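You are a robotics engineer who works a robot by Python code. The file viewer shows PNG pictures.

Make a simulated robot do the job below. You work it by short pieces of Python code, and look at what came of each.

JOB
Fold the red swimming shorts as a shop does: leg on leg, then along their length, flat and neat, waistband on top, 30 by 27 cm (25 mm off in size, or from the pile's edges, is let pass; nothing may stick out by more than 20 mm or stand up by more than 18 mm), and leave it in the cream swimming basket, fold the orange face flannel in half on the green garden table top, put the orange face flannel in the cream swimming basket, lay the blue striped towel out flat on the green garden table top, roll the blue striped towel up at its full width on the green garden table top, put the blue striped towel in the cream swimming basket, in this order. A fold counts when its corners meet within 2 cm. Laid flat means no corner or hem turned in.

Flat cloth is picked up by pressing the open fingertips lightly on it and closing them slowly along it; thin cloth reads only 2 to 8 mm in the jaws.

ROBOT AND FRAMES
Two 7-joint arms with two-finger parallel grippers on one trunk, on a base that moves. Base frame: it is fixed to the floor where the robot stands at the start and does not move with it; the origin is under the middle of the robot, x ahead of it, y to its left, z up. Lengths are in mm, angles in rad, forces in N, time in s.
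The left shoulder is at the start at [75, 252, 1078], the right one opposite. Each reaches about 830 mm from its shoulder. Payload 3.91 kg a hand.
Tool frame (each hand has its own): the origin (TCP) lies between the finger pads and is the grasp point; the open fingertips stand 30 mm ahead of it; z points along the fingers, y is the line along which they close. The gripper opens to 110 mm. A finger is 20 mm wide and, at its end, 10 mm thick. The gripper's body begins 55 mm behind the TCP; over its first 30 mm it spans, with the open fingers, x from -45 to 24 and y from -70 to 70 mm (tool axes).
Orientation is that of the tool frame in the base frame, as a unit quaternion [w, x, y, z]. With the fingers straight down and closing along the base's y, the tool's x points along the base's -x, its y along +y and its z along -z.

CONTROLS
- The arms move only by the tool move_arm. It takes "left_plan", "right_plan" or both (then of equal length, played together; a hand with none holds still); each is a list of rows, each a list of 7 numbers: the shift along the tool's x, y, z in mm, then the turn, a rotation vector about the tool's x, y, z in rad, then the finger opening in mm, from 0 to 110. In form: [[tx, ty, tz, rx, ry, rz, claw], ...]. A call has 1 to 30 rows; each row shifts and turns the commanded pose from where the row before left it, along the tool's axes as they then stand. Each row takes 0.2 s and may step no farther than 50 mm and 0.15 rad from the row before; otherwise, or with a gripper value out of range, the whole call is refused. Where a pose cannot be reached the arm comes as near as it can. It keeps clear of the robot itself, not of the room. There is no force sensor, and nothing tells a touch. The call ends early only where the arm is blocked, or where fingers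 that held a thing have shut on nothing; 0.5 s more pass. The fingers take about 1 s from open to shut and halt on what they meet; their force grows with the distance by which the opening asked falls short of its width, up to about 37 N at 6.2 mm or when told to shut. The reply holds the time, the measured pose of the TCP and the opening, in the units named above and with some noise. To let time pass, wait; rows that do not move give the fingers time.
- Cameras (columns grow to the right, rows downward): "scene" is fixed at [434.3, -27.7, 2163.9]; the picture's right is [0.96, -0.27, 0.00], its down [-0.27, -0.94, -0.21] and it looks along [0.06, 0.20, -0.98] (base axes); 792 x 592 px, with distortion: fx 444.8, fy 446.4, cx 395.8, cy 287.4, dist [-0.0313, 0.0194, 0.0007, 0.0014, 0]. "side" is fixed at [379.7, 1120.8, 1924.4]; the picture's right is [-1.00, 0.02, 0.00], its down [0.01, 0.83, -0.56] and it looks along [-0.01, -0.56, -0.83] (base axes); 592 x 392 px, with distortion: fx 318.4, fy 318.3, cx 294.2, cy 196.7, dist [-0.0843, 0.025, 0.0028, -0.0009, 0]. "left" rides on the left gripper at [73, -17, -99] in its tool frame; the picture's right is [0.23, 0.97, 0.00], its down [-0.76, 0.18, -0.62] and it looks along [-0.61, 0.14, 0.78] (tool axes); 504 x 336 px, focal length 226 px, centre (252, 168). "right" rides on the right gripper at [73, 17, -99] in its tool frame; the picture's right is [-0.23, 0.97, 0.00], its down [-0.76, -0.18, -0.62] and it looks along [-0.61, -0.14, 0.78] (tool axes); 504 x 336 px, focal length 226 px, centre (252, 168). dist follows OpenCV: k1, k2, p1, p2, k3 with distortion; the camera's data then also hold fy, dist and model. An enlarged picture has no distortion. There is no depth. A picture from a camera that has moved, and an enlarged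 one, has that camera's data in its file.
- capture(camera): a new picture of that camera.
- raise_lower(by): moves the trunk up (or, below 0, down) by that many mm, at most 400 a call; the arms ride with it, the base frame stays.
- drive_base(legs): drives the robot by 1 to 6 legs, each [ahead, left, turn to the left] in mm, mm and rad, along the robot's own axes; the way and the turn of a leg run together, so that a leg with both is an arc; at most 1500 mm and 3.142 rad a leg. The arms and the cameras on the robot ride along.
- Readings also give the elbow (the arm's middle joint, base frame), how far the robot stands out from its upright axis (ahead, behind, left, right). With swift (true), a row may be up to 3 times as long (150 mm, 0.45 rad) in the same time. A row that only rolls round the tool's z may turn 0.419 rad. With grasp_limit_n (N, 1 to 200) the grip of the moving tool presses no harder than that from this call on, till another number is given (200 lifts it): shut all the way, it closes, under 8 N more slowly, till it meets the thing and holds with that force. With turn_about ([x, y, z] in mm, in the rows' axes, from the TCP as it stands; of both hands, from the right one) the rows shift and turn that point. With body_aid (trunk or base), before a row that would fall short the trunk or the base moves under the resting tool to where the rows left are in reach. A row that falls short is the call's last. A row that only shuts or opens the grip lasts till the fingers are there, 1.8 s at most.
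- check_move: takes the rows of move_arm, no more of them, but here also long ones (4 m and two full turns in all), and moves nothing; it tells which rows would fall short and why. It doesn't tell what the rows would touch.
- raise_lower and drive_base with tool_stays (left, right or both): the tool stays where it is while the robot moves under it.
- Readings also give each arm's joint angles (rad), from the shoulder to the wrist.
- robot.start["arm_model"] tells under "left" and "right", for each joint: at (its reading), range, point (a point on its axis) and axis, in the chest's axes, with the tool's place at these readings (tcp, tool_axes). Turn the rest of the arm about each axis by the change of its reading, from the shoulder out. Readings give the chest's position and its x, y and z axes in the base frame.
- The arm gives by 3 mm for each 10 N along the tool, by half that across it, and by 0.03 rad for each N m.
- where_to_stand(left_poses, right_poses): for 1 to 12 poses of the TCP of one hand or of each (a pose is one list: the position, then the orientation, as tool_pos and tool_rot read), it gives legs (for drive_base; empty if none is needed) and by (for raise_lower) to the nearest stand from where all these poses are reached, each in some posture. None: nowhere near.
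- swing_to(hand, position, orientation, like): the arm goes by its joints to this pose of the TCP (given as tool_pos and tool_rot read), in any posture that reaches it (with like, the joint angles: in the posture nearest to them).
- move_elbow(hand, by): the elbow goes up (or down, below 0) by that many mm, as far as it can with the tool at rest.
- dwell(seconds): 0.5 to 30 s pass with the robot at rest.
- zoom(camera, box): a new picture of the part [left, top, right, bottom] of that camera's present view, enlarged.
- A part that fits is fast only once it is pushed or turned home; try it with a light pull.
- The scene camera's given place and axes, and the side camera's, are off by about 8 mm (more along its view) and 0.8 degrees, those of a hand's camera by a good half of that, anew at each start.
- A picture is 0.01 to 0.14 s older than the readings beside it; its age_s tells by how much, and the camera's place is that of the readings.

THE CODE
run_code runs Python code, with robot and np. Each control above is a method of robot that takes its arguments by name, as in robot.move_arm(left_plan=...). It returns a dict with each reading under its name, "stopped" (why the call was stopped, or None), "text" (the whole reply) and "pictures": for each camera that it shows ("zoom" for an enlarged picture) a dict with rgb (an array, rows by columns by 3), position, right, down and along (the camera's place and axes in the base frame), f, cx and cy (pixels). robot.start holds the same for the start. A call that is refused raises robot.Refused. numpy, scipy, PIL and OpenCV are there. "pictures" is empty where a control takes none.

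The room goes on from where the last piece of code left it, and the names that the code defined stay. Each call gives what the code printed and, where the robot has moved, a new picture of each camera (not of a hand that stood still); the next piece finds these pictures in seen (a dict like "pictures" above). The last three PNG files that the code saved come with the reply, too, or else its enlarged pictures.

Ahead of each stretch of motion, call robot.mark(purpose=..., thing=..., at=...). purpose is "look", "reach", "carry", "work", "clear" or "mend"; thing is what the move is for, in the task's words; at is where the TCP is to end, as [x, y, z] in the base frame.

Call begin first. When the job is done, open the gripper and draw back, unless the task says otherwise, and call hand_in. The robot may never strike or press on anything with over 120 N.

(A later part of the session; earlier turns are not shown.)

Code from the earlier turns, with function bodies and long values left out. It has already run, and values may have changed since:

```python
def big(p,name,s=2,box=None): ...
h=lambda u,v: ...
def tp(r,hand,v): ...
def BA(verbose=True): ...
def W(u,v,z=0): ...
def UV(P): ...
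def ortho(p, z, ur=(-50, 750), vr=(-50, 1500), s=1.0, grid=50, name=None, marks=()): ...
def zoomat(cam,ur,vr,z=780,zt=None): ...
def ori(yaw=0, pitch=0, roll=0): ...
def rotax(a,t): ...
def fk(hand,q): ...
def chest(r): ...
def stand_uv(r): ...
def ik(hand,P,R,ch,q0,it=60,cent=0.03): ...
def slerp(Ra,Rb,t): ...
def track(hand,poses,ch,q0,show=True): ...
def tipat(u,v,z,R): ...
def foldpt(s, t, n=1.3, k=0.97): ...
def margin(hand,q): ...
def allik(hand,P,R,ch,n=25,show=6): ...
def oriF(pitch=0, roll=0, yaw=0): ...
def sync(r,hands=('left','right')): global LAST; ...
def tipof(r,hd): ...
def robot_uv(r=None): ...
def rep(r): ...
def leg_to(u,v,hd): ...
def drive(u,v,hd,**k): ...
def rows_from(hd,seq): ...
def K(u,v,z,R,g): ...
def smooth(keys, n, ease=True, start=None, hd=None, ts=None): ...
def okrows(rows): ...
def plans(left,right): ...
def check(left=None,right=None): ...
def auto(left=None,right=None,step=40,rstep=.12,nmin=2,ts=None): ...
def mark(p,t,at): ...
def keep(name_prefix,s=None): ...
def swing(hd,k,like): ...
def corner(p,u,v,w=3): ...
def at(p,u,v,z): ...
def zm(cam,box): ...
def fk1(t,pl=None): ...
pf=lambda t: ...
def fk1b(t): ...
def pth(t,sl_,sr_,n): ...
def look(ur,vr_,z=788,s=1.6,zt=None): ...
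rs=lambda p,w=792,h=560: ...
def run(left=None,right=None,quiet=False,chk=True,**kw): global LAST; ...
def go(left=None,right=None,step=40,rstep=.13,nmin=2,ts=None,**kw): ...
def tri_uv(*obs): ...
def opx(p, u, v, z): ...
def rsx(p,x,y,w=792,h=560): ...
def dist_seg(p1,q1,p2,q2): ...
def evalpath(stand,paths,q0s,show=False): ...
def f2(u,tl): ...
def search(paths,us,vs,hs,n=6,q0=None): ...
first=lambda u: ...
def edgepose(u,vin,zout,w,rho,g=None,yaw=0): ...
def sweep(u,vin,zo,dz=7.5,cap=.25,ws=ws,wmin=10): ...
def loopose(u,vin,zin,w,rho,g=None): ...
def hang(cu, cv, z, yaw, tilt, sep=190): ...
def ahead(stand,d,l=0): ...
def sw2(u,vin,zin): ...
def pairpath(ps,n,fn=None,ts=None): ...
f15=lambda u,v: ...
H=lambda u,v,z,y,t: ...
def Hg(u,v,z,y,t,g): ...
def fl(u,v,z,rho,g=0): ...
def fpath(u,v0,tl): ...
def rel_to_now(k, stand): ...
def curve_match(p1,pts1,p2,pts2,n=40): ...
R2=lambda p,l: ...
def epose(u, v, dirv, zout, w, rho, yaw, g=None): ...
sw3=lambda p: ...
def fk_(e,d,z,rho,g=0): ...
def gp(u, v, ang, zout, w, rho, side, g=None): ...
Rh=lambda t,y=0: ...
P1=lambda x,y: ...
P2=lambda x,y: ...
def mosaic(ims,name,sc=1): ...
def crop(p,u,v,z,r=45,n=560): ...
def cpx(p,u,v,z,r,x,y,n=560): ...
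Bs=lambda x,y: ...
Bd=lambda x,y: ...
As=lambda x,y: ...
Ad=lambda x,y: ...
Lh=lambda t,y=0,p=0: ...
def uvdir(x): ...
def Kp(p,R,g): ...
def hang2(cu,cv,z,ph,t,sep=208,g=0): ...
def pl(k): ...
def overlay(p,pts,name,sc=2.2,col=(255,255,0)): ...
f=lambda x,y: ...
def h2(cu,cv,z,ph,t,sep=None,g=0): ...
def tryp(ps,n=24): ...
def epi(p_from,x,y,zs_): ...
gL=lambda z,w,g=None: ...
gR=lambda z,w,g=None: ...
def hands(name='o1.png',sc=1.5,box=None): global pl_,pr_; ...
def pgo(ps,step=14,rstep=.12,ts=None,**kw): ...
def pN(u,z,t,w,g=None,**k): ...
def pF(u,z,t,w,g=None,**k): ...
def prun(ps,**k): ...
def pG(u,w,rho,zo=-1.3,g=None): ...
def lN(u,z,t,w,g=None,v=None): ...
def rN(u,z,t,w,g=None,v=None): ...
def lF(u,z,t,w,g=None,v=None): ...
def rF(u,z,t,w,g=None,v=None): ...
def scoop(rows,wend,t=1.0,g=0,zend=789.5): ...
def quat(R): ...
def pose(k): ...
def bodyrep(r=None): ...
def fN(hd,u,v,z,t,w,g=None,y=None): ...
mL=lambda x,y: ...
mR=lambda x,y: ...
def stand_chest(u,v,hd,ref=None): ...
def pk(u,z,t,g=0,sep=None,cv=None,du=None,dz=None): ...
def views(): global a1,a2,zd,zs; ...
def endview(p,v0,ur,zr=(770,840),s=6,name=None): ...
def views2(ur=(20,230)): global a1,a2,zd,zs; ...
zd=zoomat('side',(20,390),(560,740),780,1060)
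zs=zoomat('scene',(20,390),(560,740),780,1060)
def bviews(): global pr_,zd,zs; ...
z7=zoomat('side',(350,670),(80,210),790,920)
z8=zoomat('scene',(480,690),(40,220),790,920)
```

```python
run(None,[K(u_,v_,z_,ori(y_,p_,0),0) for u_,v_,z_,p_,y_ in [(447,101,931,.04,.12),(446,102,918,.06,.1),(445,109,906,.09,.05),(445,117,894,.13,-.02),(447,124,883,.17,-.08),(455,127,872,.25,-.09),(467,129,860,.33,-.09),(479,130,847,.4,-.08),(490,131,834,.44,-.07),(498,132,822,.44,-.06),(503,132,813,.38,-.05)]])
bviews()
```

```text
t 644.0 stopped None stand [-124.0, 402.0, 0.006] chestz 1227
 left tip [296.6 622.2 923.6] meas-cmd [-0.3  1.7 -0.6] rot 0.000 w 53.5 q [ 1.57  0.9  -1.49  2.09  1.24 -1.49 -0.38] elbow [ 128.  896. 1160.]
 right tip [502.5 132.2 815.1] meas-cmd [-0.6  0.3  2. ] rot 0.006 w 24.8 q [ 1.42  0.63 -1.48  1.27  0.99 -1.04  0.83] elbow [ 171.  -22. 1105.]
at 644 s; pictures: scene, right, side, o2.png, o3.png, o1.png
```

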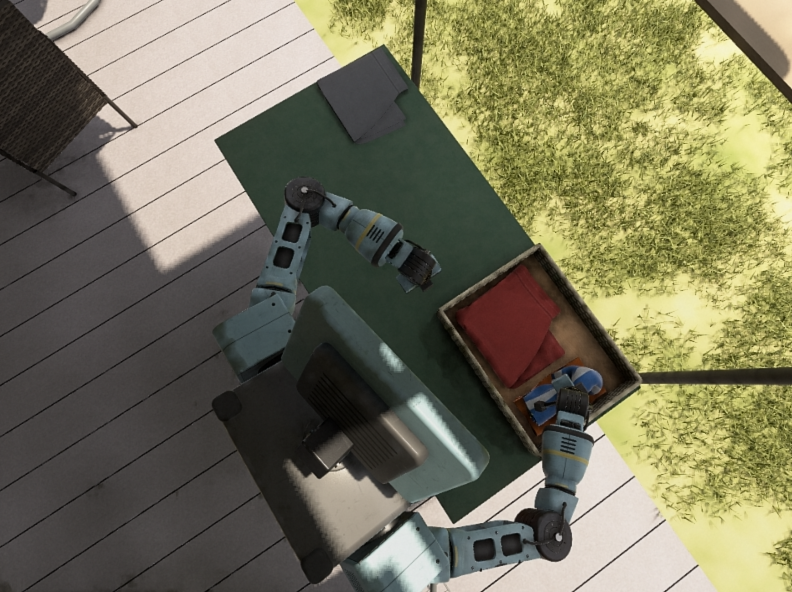

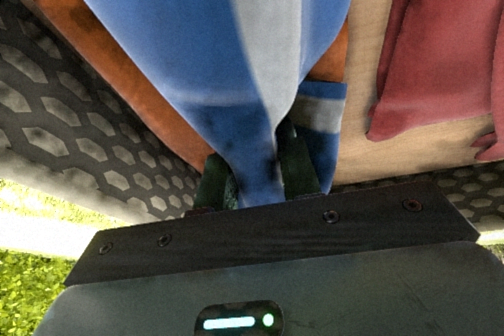

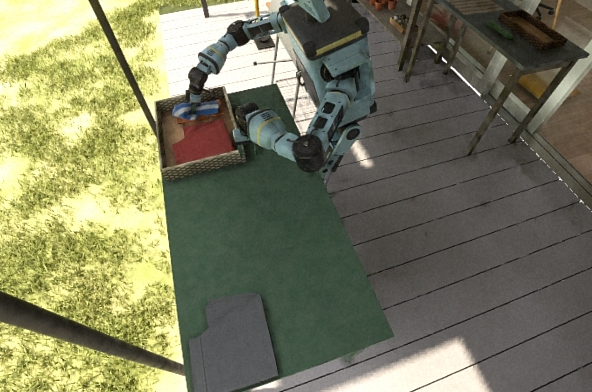

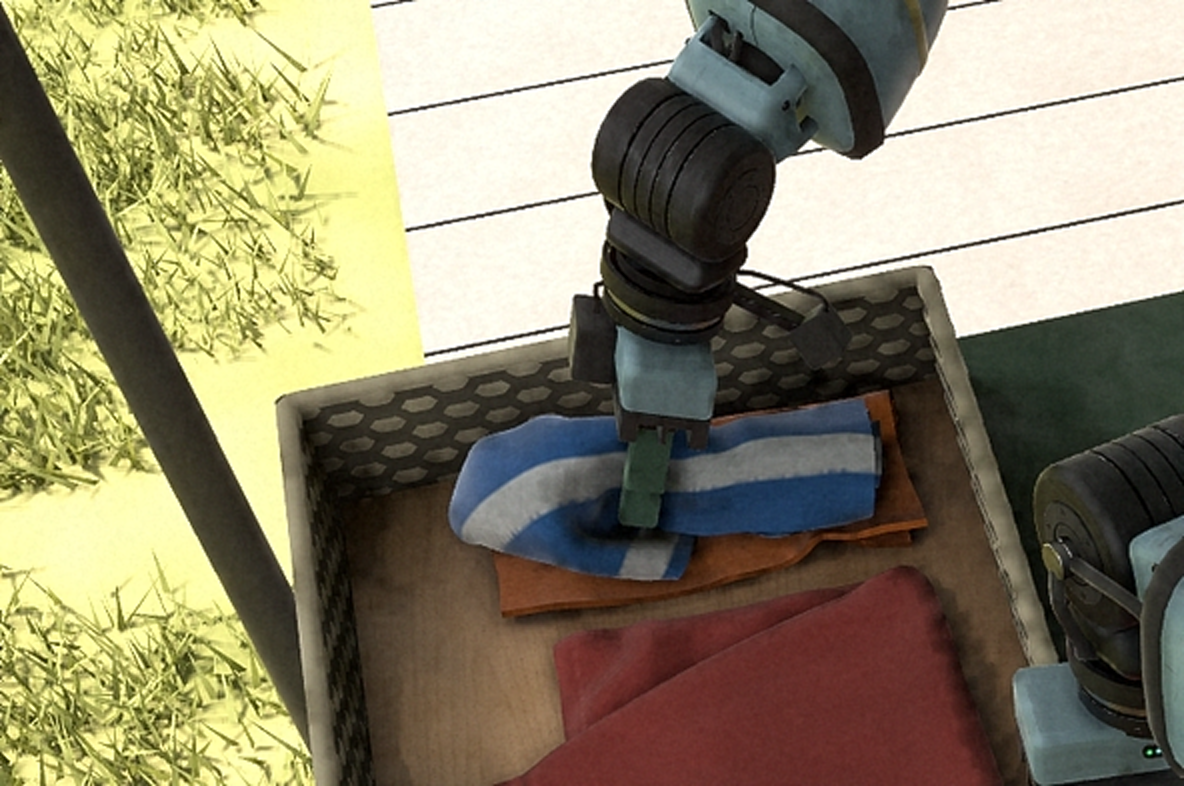

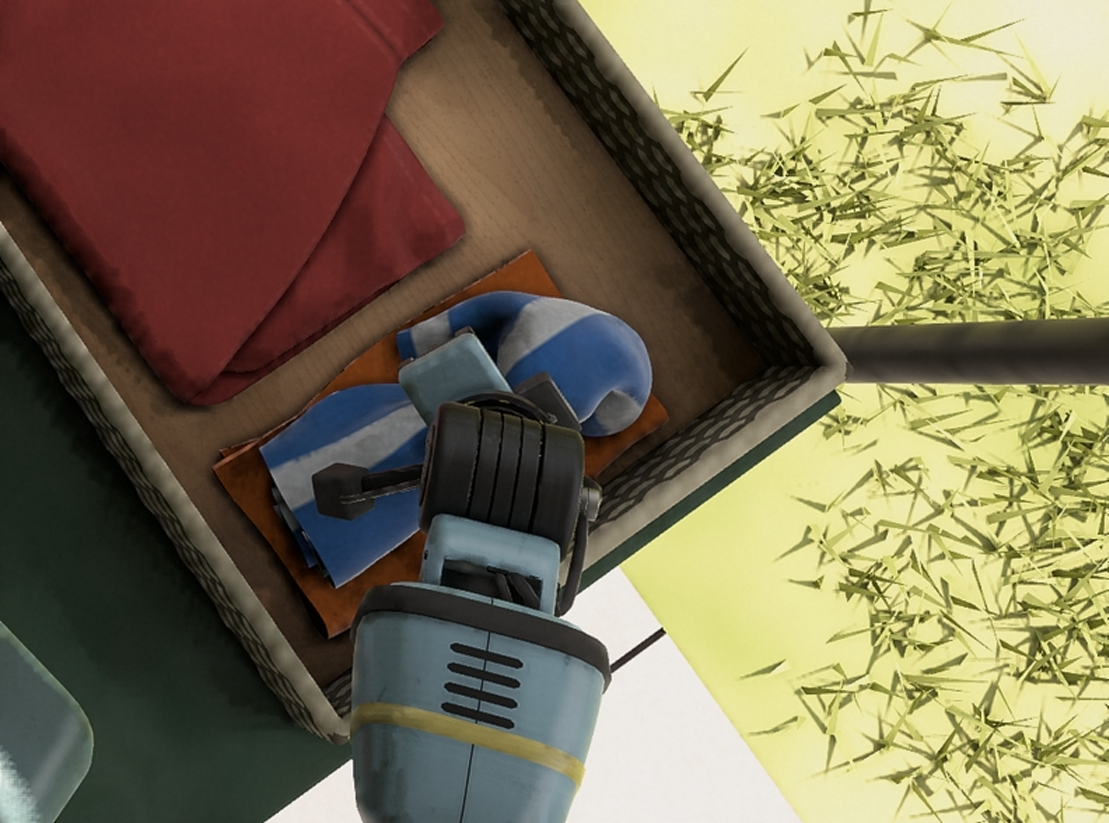

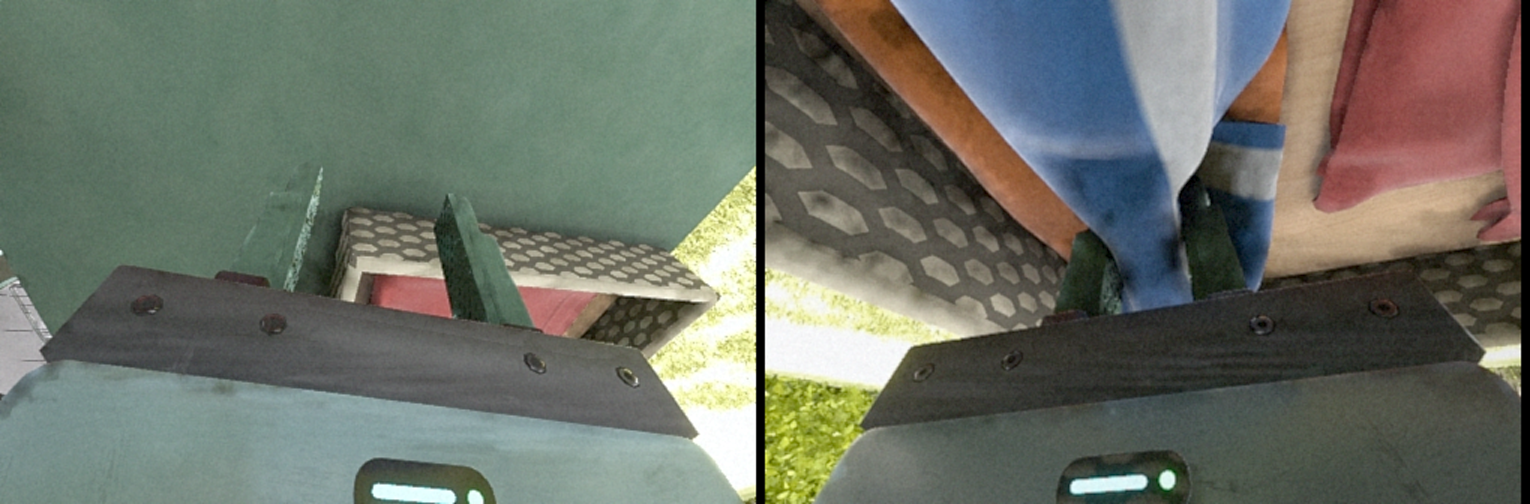

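```python
mark('mend','blue striped towel',W(493,138,810))
run(None,[K(u_,v_,z_,ori(y_,p_,0),0) for u_,v_,z_,p_,y_ in [(502,132,824,.43,-.05),(503,132,839,.5,-.05),(509,132,853,.56,-.05),(519,132,863,.6,-.05),(529,133,867,.62,-.04),(536,133,867,.62,-.03)]])
bviews()
```

```text
t 645.6 stopped None stand [-124.0, 402.0, 0.006] chestz 1227
 left tip [296.7 622.1 923.7] meas-cmd [-0.1  1.5 -0.5] rot 0.000 w 53.5 q [ 1.57  0.9  -1.49  2.09  1.24 -1.49 -0.38] elbow [ 128.  896. 1160.]
 right tip [535.7 133.4 867.9] meas-cmd [-0.4  0.5  0.9] rot 0.005 w 24.8 q [ 1.46  0.69 -1.48  1.4   0.78 -0.95  0.98] elbow [ 165.  -39. 1118.]
at 646 s; pictures: scene, right, side, o2.png, o3.png, o1.png
```

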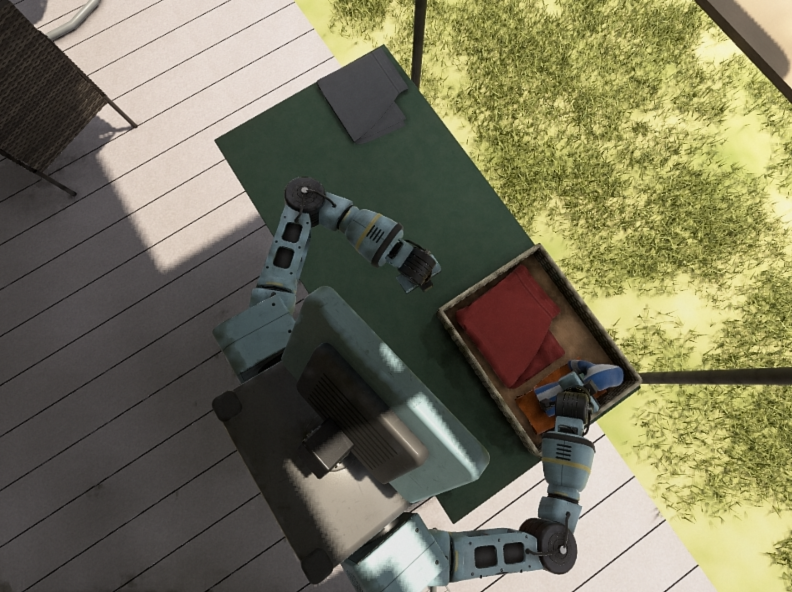

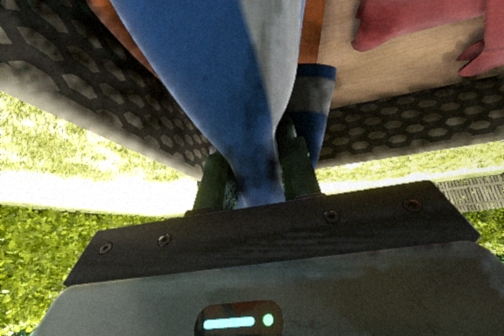

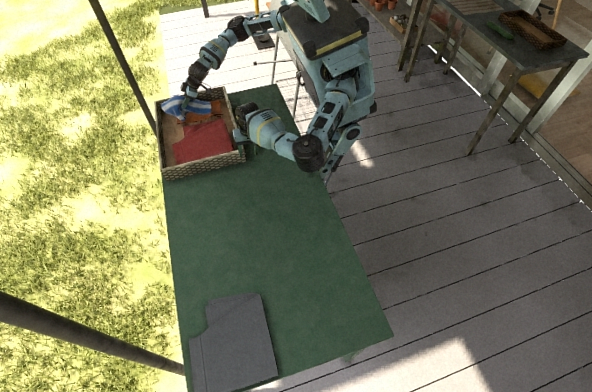

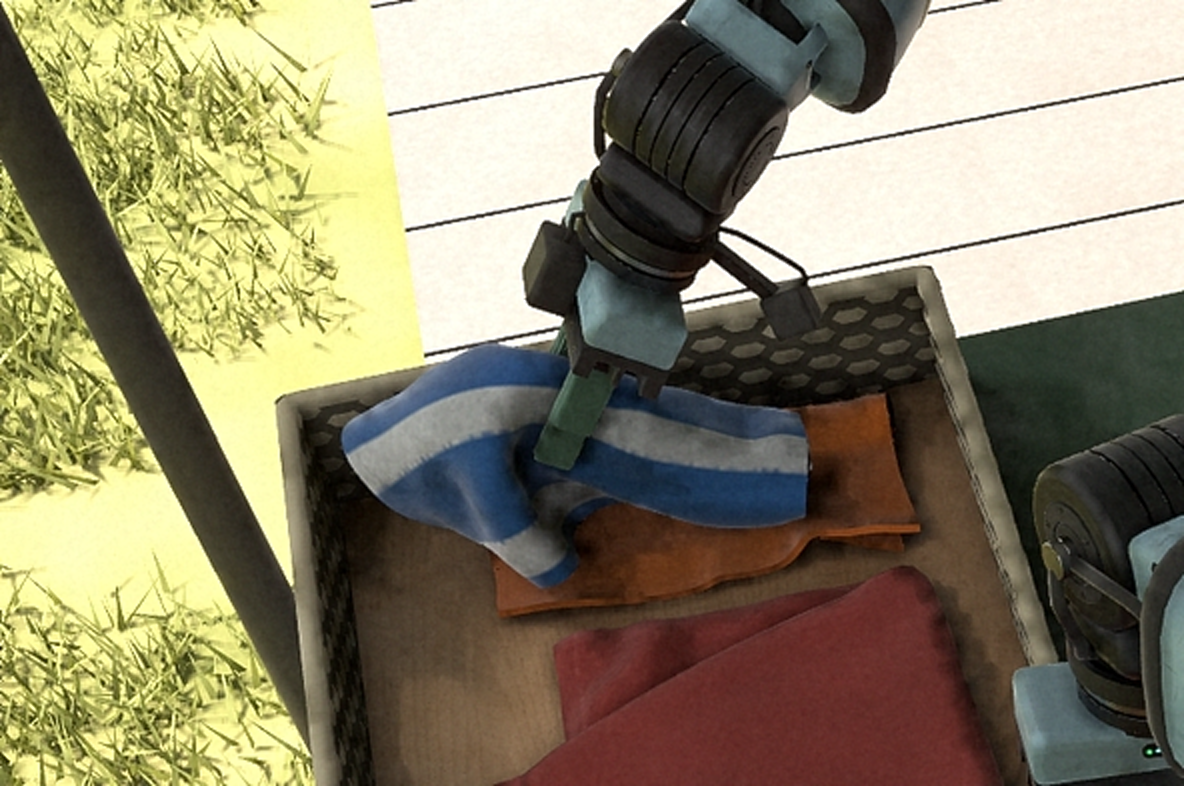

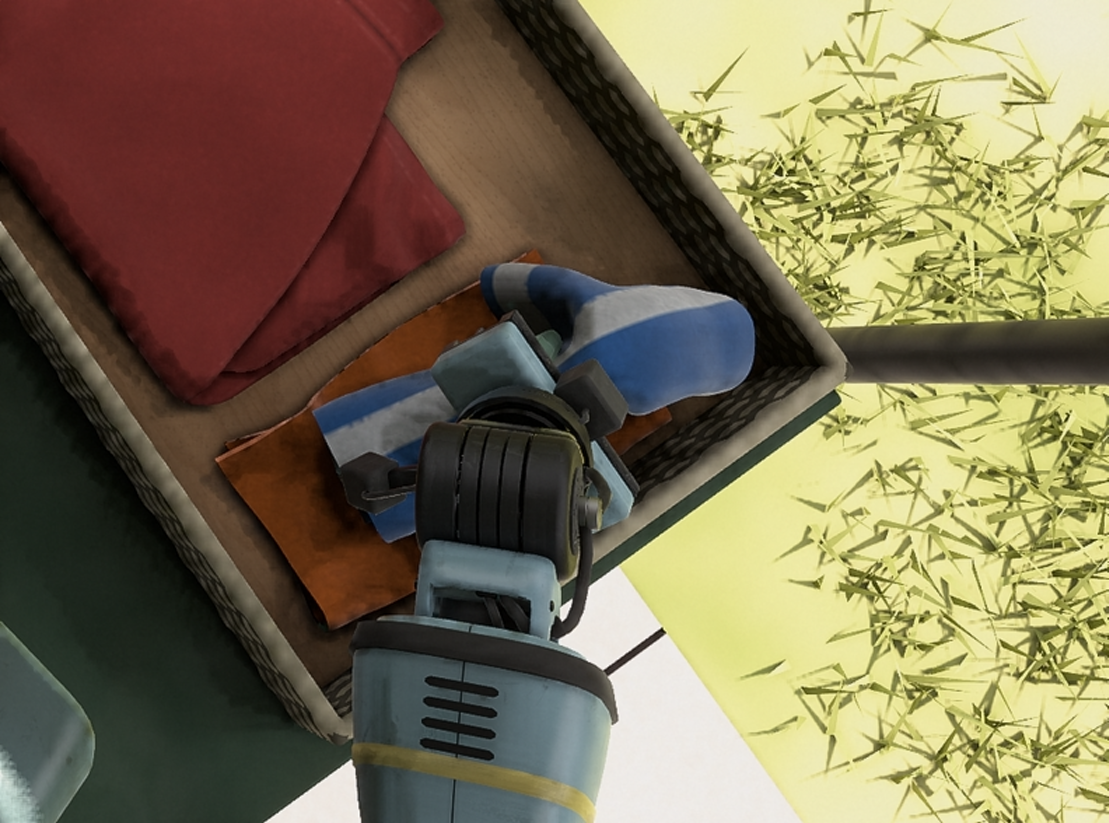

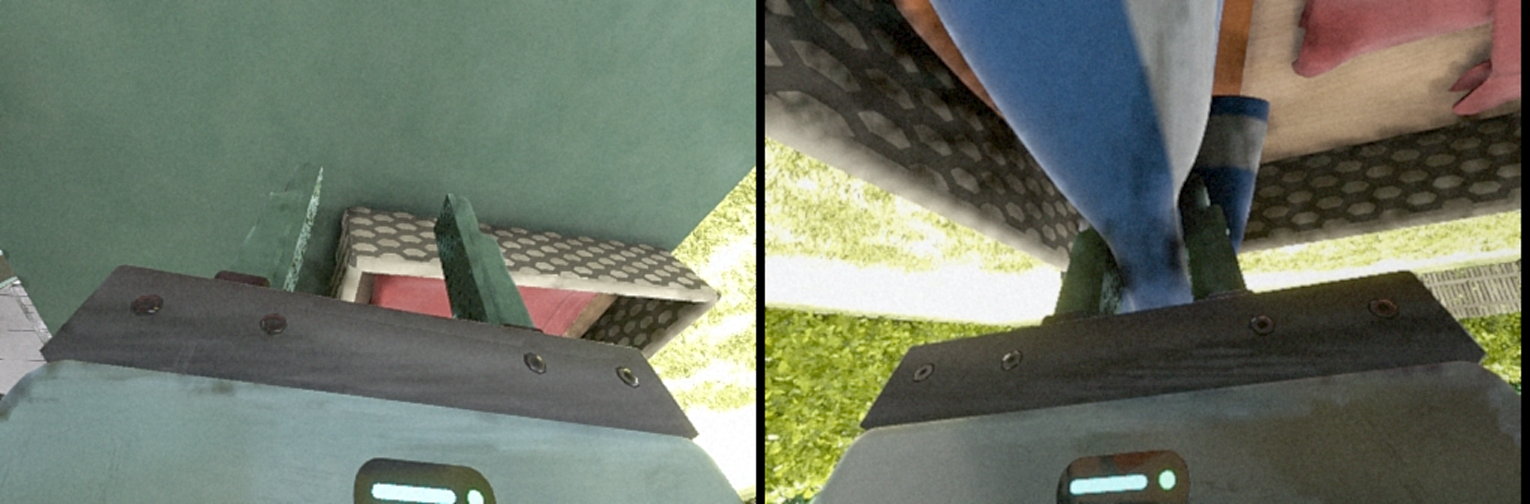

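```python
for nm,pa,pb in [('far s384',(346,450),(731,297)),('far s409',(376,493),(672,286)),('lobe',(548,587),(488,267)),('near s384',(807,437),(327,444)),('near s409',(807,473),(318,424)),('fl top NL',(918,527),(216,460)),('fl bot NL',(903,547),(226,443)),('fl NR',(886,395),(330,627)),('fl FL',(499,612),(535,251))]:
    print(nm,tri_uv((zd,pa[0]/2,pa[1]/2),(zs,pb[0]/1.4,pb[1]/1.4)))
print([at(zs,754/1.4,335/1.4,z_) for z_ in (840,860)])
z7=zoomat('side',(350,670),(80,210),790,900);big(z7,'o2.png',2.4)
```

```text
far s384 (array([643.5, 108.8, 868.2]), [0.6, 0.6])
far s409 (array([631.3, 127.1, 848.3]), [4.7, 4.7])
lobe (array([556.6, 190. , 812.8]), [2.5, 2.5])
near s384 (array([397.8, 168.9, 859.7]), [0.9, 0.9])
near s409 (array([403.7, 177.9, 843.1]), [0.3, 0.3])
fl top NL (array([351.1, 185.7, 795.7]), [0.6, 0.6])
fl bot NL (array([363.1, 189.2, 787.2]), [0.2, 0.2])
fl NR (array([348.8,  72.2, 802.1]), [0.2, 0.2])
fl FL (array([590.6, 179.5, 795.4]), [0.0, 0.0])
[array([652.6,  77.3, 840. ]), array([643.9,  82.5, 860. ])]
at 646 s; pictures: o2.png
```

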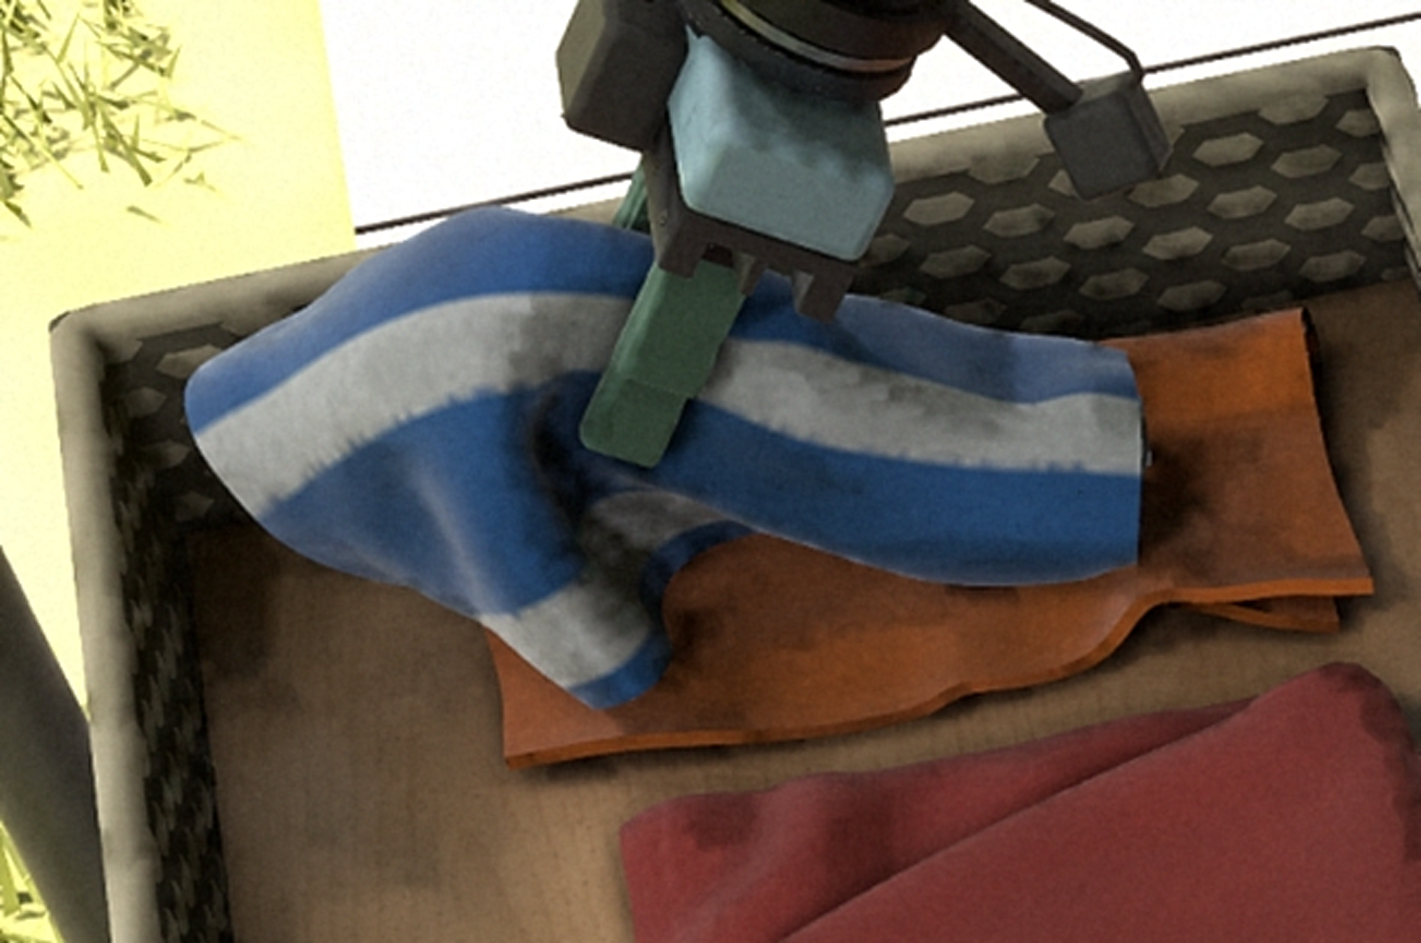

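```python
run(None,[K(u_,v_,z_,ori(y_,p_,0),0) for u_,v_,z_,p_,y_ in [(543,134,861,.65,0),(549,136,849,.66,.04),(552,138,836,.66,.08),(552,140,824,.64,.11),(547,141,816,.56,.12),(538,141,813,.45,.11),(526,141,812,.33,.09),(513,141,812,.21,.07),(501,141,812,.1,.05),(492,141,812,.02,.03),(488,141,812,-.02,.02)]])
bviews()
```

```text
t 648.7 stopped None stand [-124.0, 402.0, 0.008] chestz 1227
 left tip [296.7 622.  923.7] meas-cmd [-0.2  1.4 -0.5] rot 0.000 w 53.5 q [ 1.57  0.9  -1.49  2.09  1.24 -1.49 -0.38] elbow [ 128.  896. 1160.]
 right tip [488.2 141.3 813.5] meas-cmd [0.2 0.3 1.5] rot 0.003 w 24.8 q [ 1.51  0.4  -1.49  0.79  1.39 -1.34  0.39] elbow [ 210.   49. 1117.]
at 649 s; pictures: scene, right, side, o2.png, o3.png, o1.png
```

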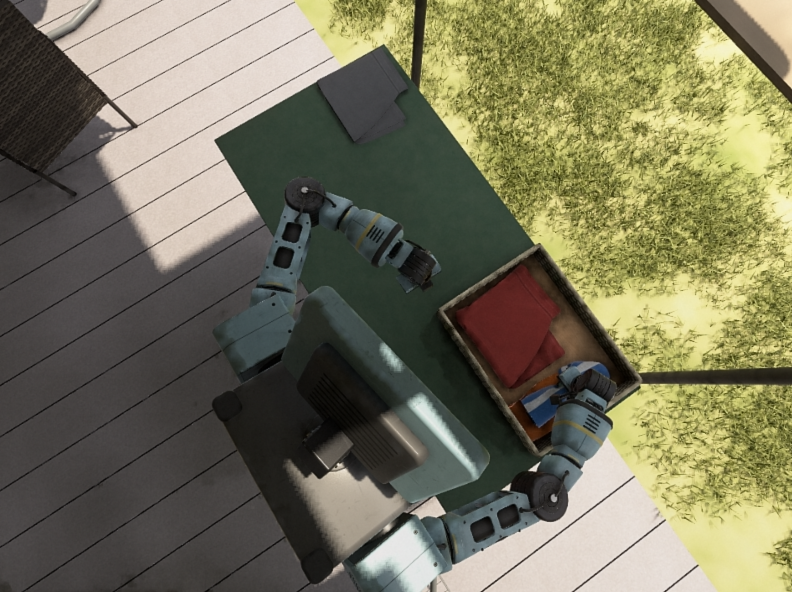

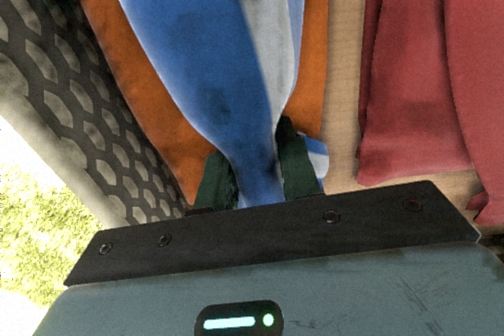

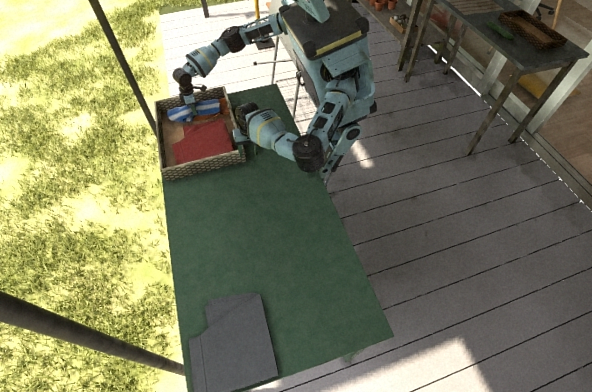

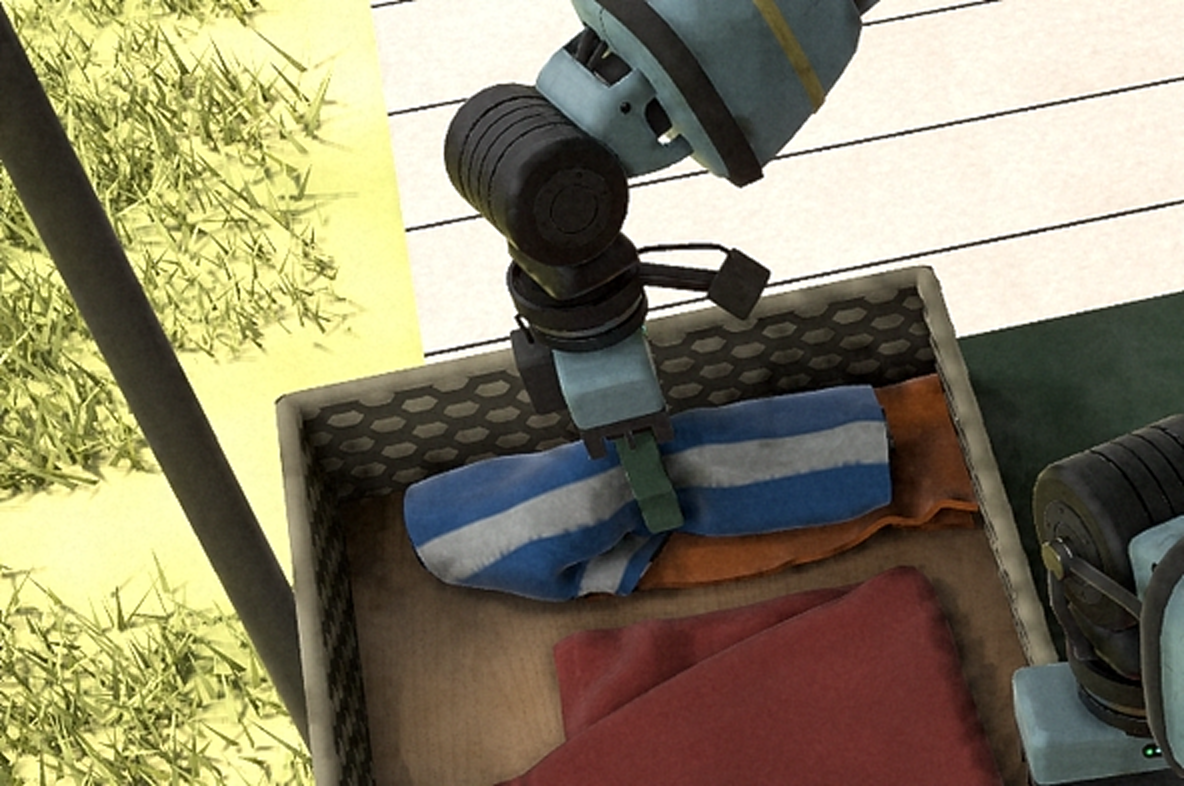

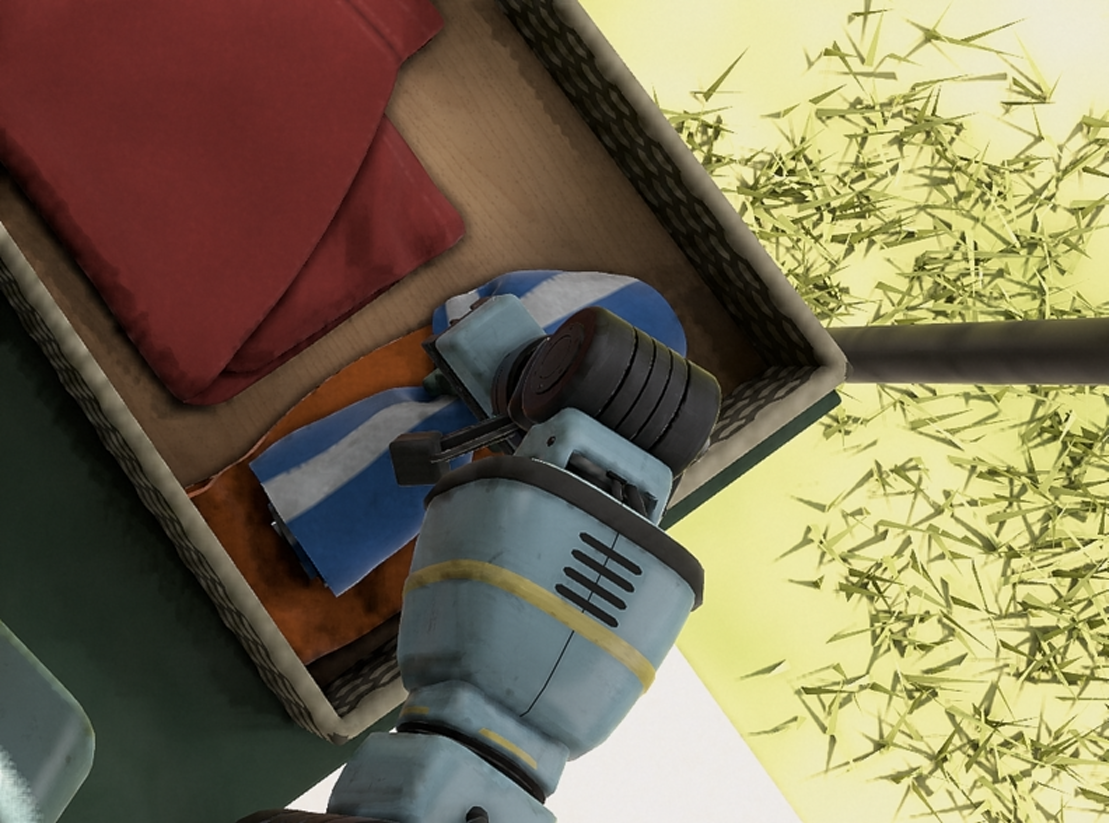

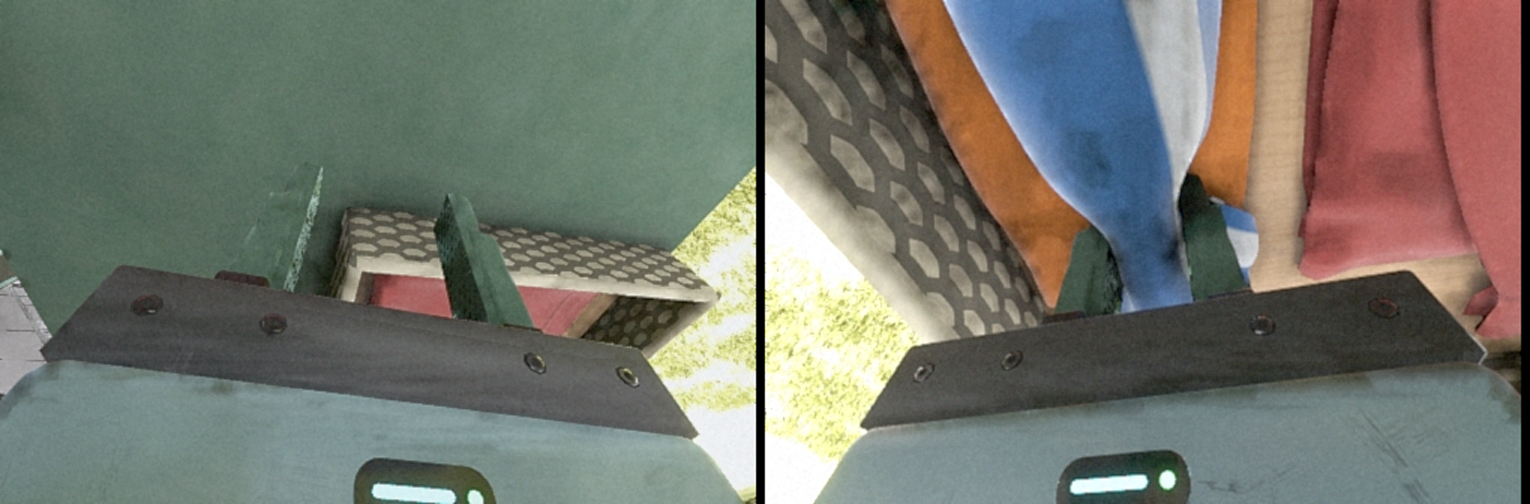

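```python
z7=zoomat('side',(300,430),(60,200),785,840);big(z7,'o1.png',1.8)
z8=zoomat('scene',(300,430),(50,210),785,840);big(z8,'o2.png',1.4)
z9=zoomat('side',(480,670),(80,210),785,850);big(z9,'o3.png',2)
for nm,pa,pb in [('far s384',(415,547),(645,283)),('far s409',(447,584),(605,272)),('near s384',(887,420),(263,484)),('near s409',(888,458),(250,462))]:
    print(nm,tri_uv((zd,pa[0]/2,pa[1]/2),(zs,pb[0]/1.4,pb[1]/1.4)))
```

```text
far s384 (array([627.8, 130.8, 812.8]), [0.6, 0.6])
far s409 (array([617.7, 146. , 795.5]), [1.2, 1.2])
near s384 (array([352.7, 171.5, 861.8]), [0.7, 0.7])
near s409 (array([357.5, 182.4, 844.9]), [0.9, 0.9])
at 649 s; pictures: o1.png, o2.png, o3.png
```

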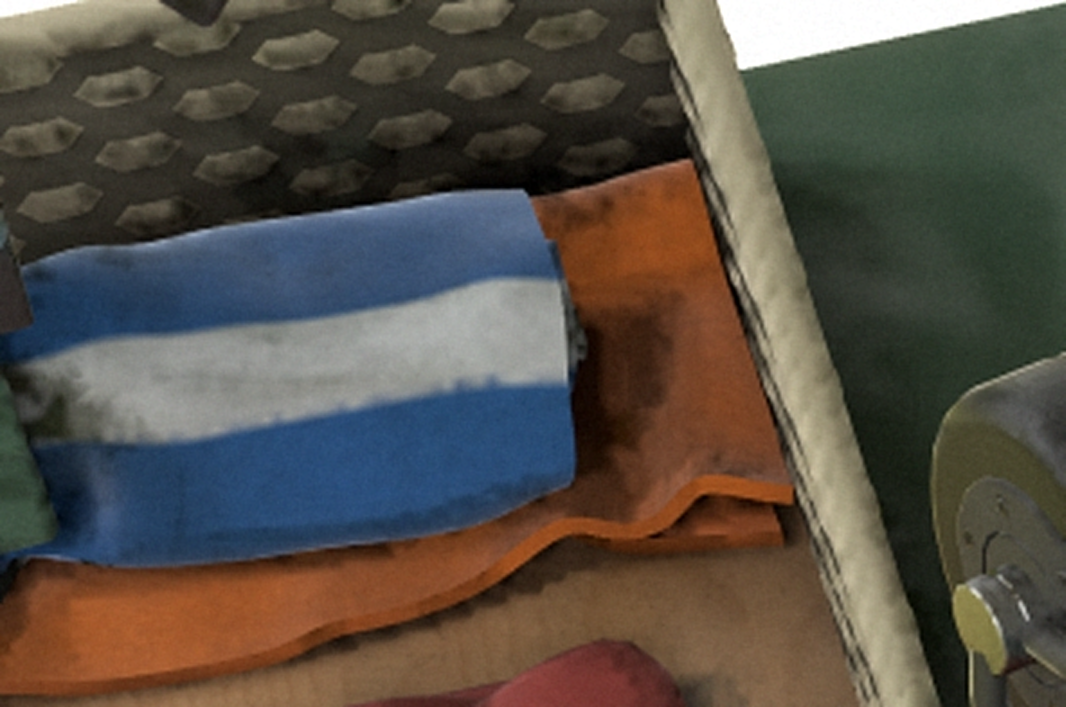

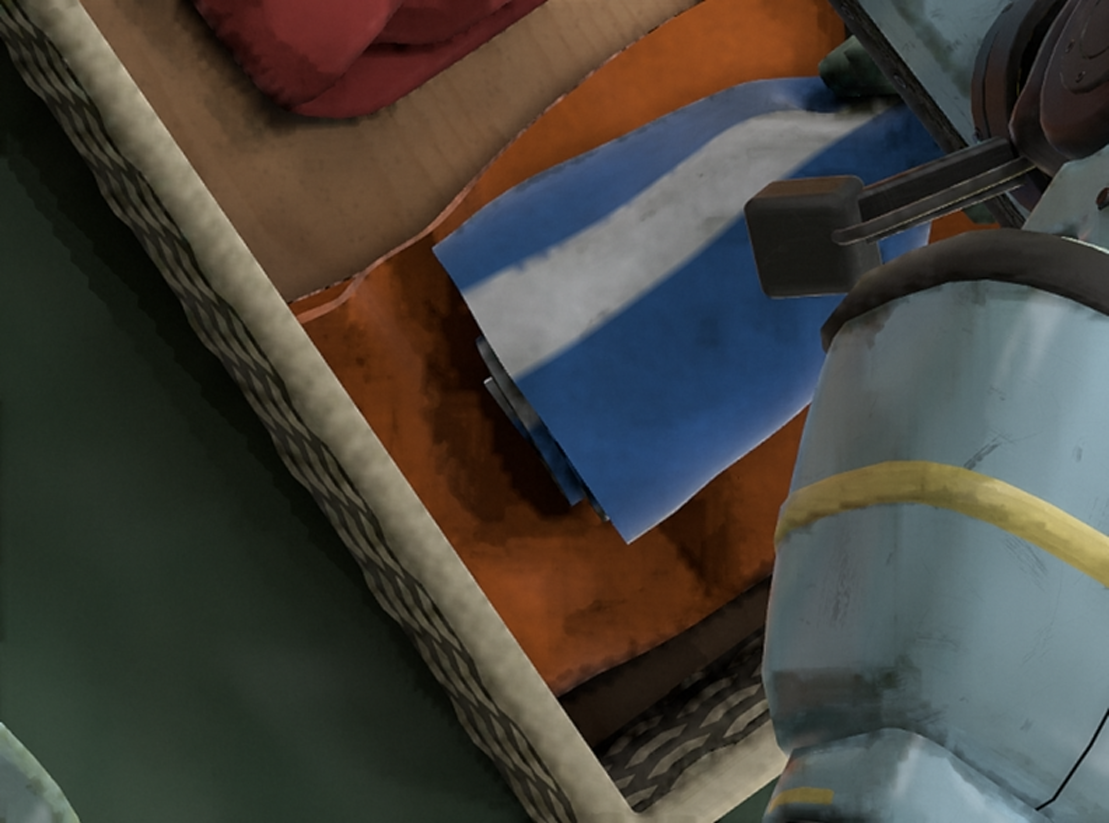

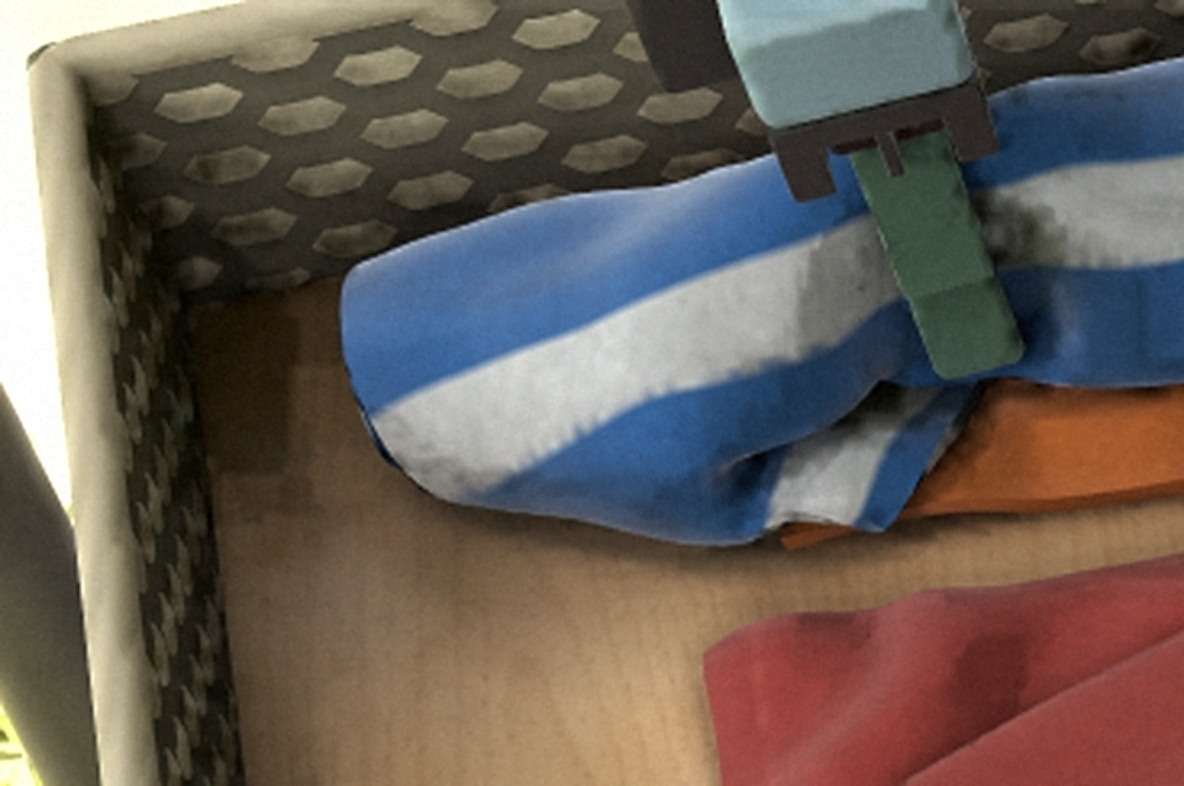

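```python
mark('clear','blue striped towel',W(530,138,905))
run(None,[K(u_,v_,z_,ori(y_,p_,0),w_) for u_,v_,z_,p_,y_,w_ in [(488,141,813,-.02,.02,38),(488,141,816,-.01,.02,56),(488,141,823,0,.02,74),(490,141,838,.03,.02,86),(495,140,860,.08,.01,94),(505,139,882,.15,0,98),(518,138,898,.23,0,98),(530,138,905,.3,0,98)]],grasp_limit_n=200)
bviews()
z9=zoomat('side',(320,670),(70,210),785,860);big(z9,'o2.png',2.4)
```

```text
t 650.9 stopped None stand [-124.0, 402.0, 0.008] chestz 1227
 left tip [296.7 622.  923.6] meas-cmd [-0.1  1.5 -0.6] rot 0.003 w 53.5 q [ 1.57  0.9  -1.49  2.09  1.24 -1.49 -0.38] elbow [ 128.  896. 1160.]
 right tip [529.9 138.4 906.4] meas-cmd [-0.1  0.6  1.3] rot 0.005 w 98.3 q [ 1.62  0.58 -1.49  1.18  1.23 -1.21  0.65] elbow [ 196.   -9. 1157.]
at 651 s; pictures: scene, right, side, o3.png, o1.png, o2.png
```

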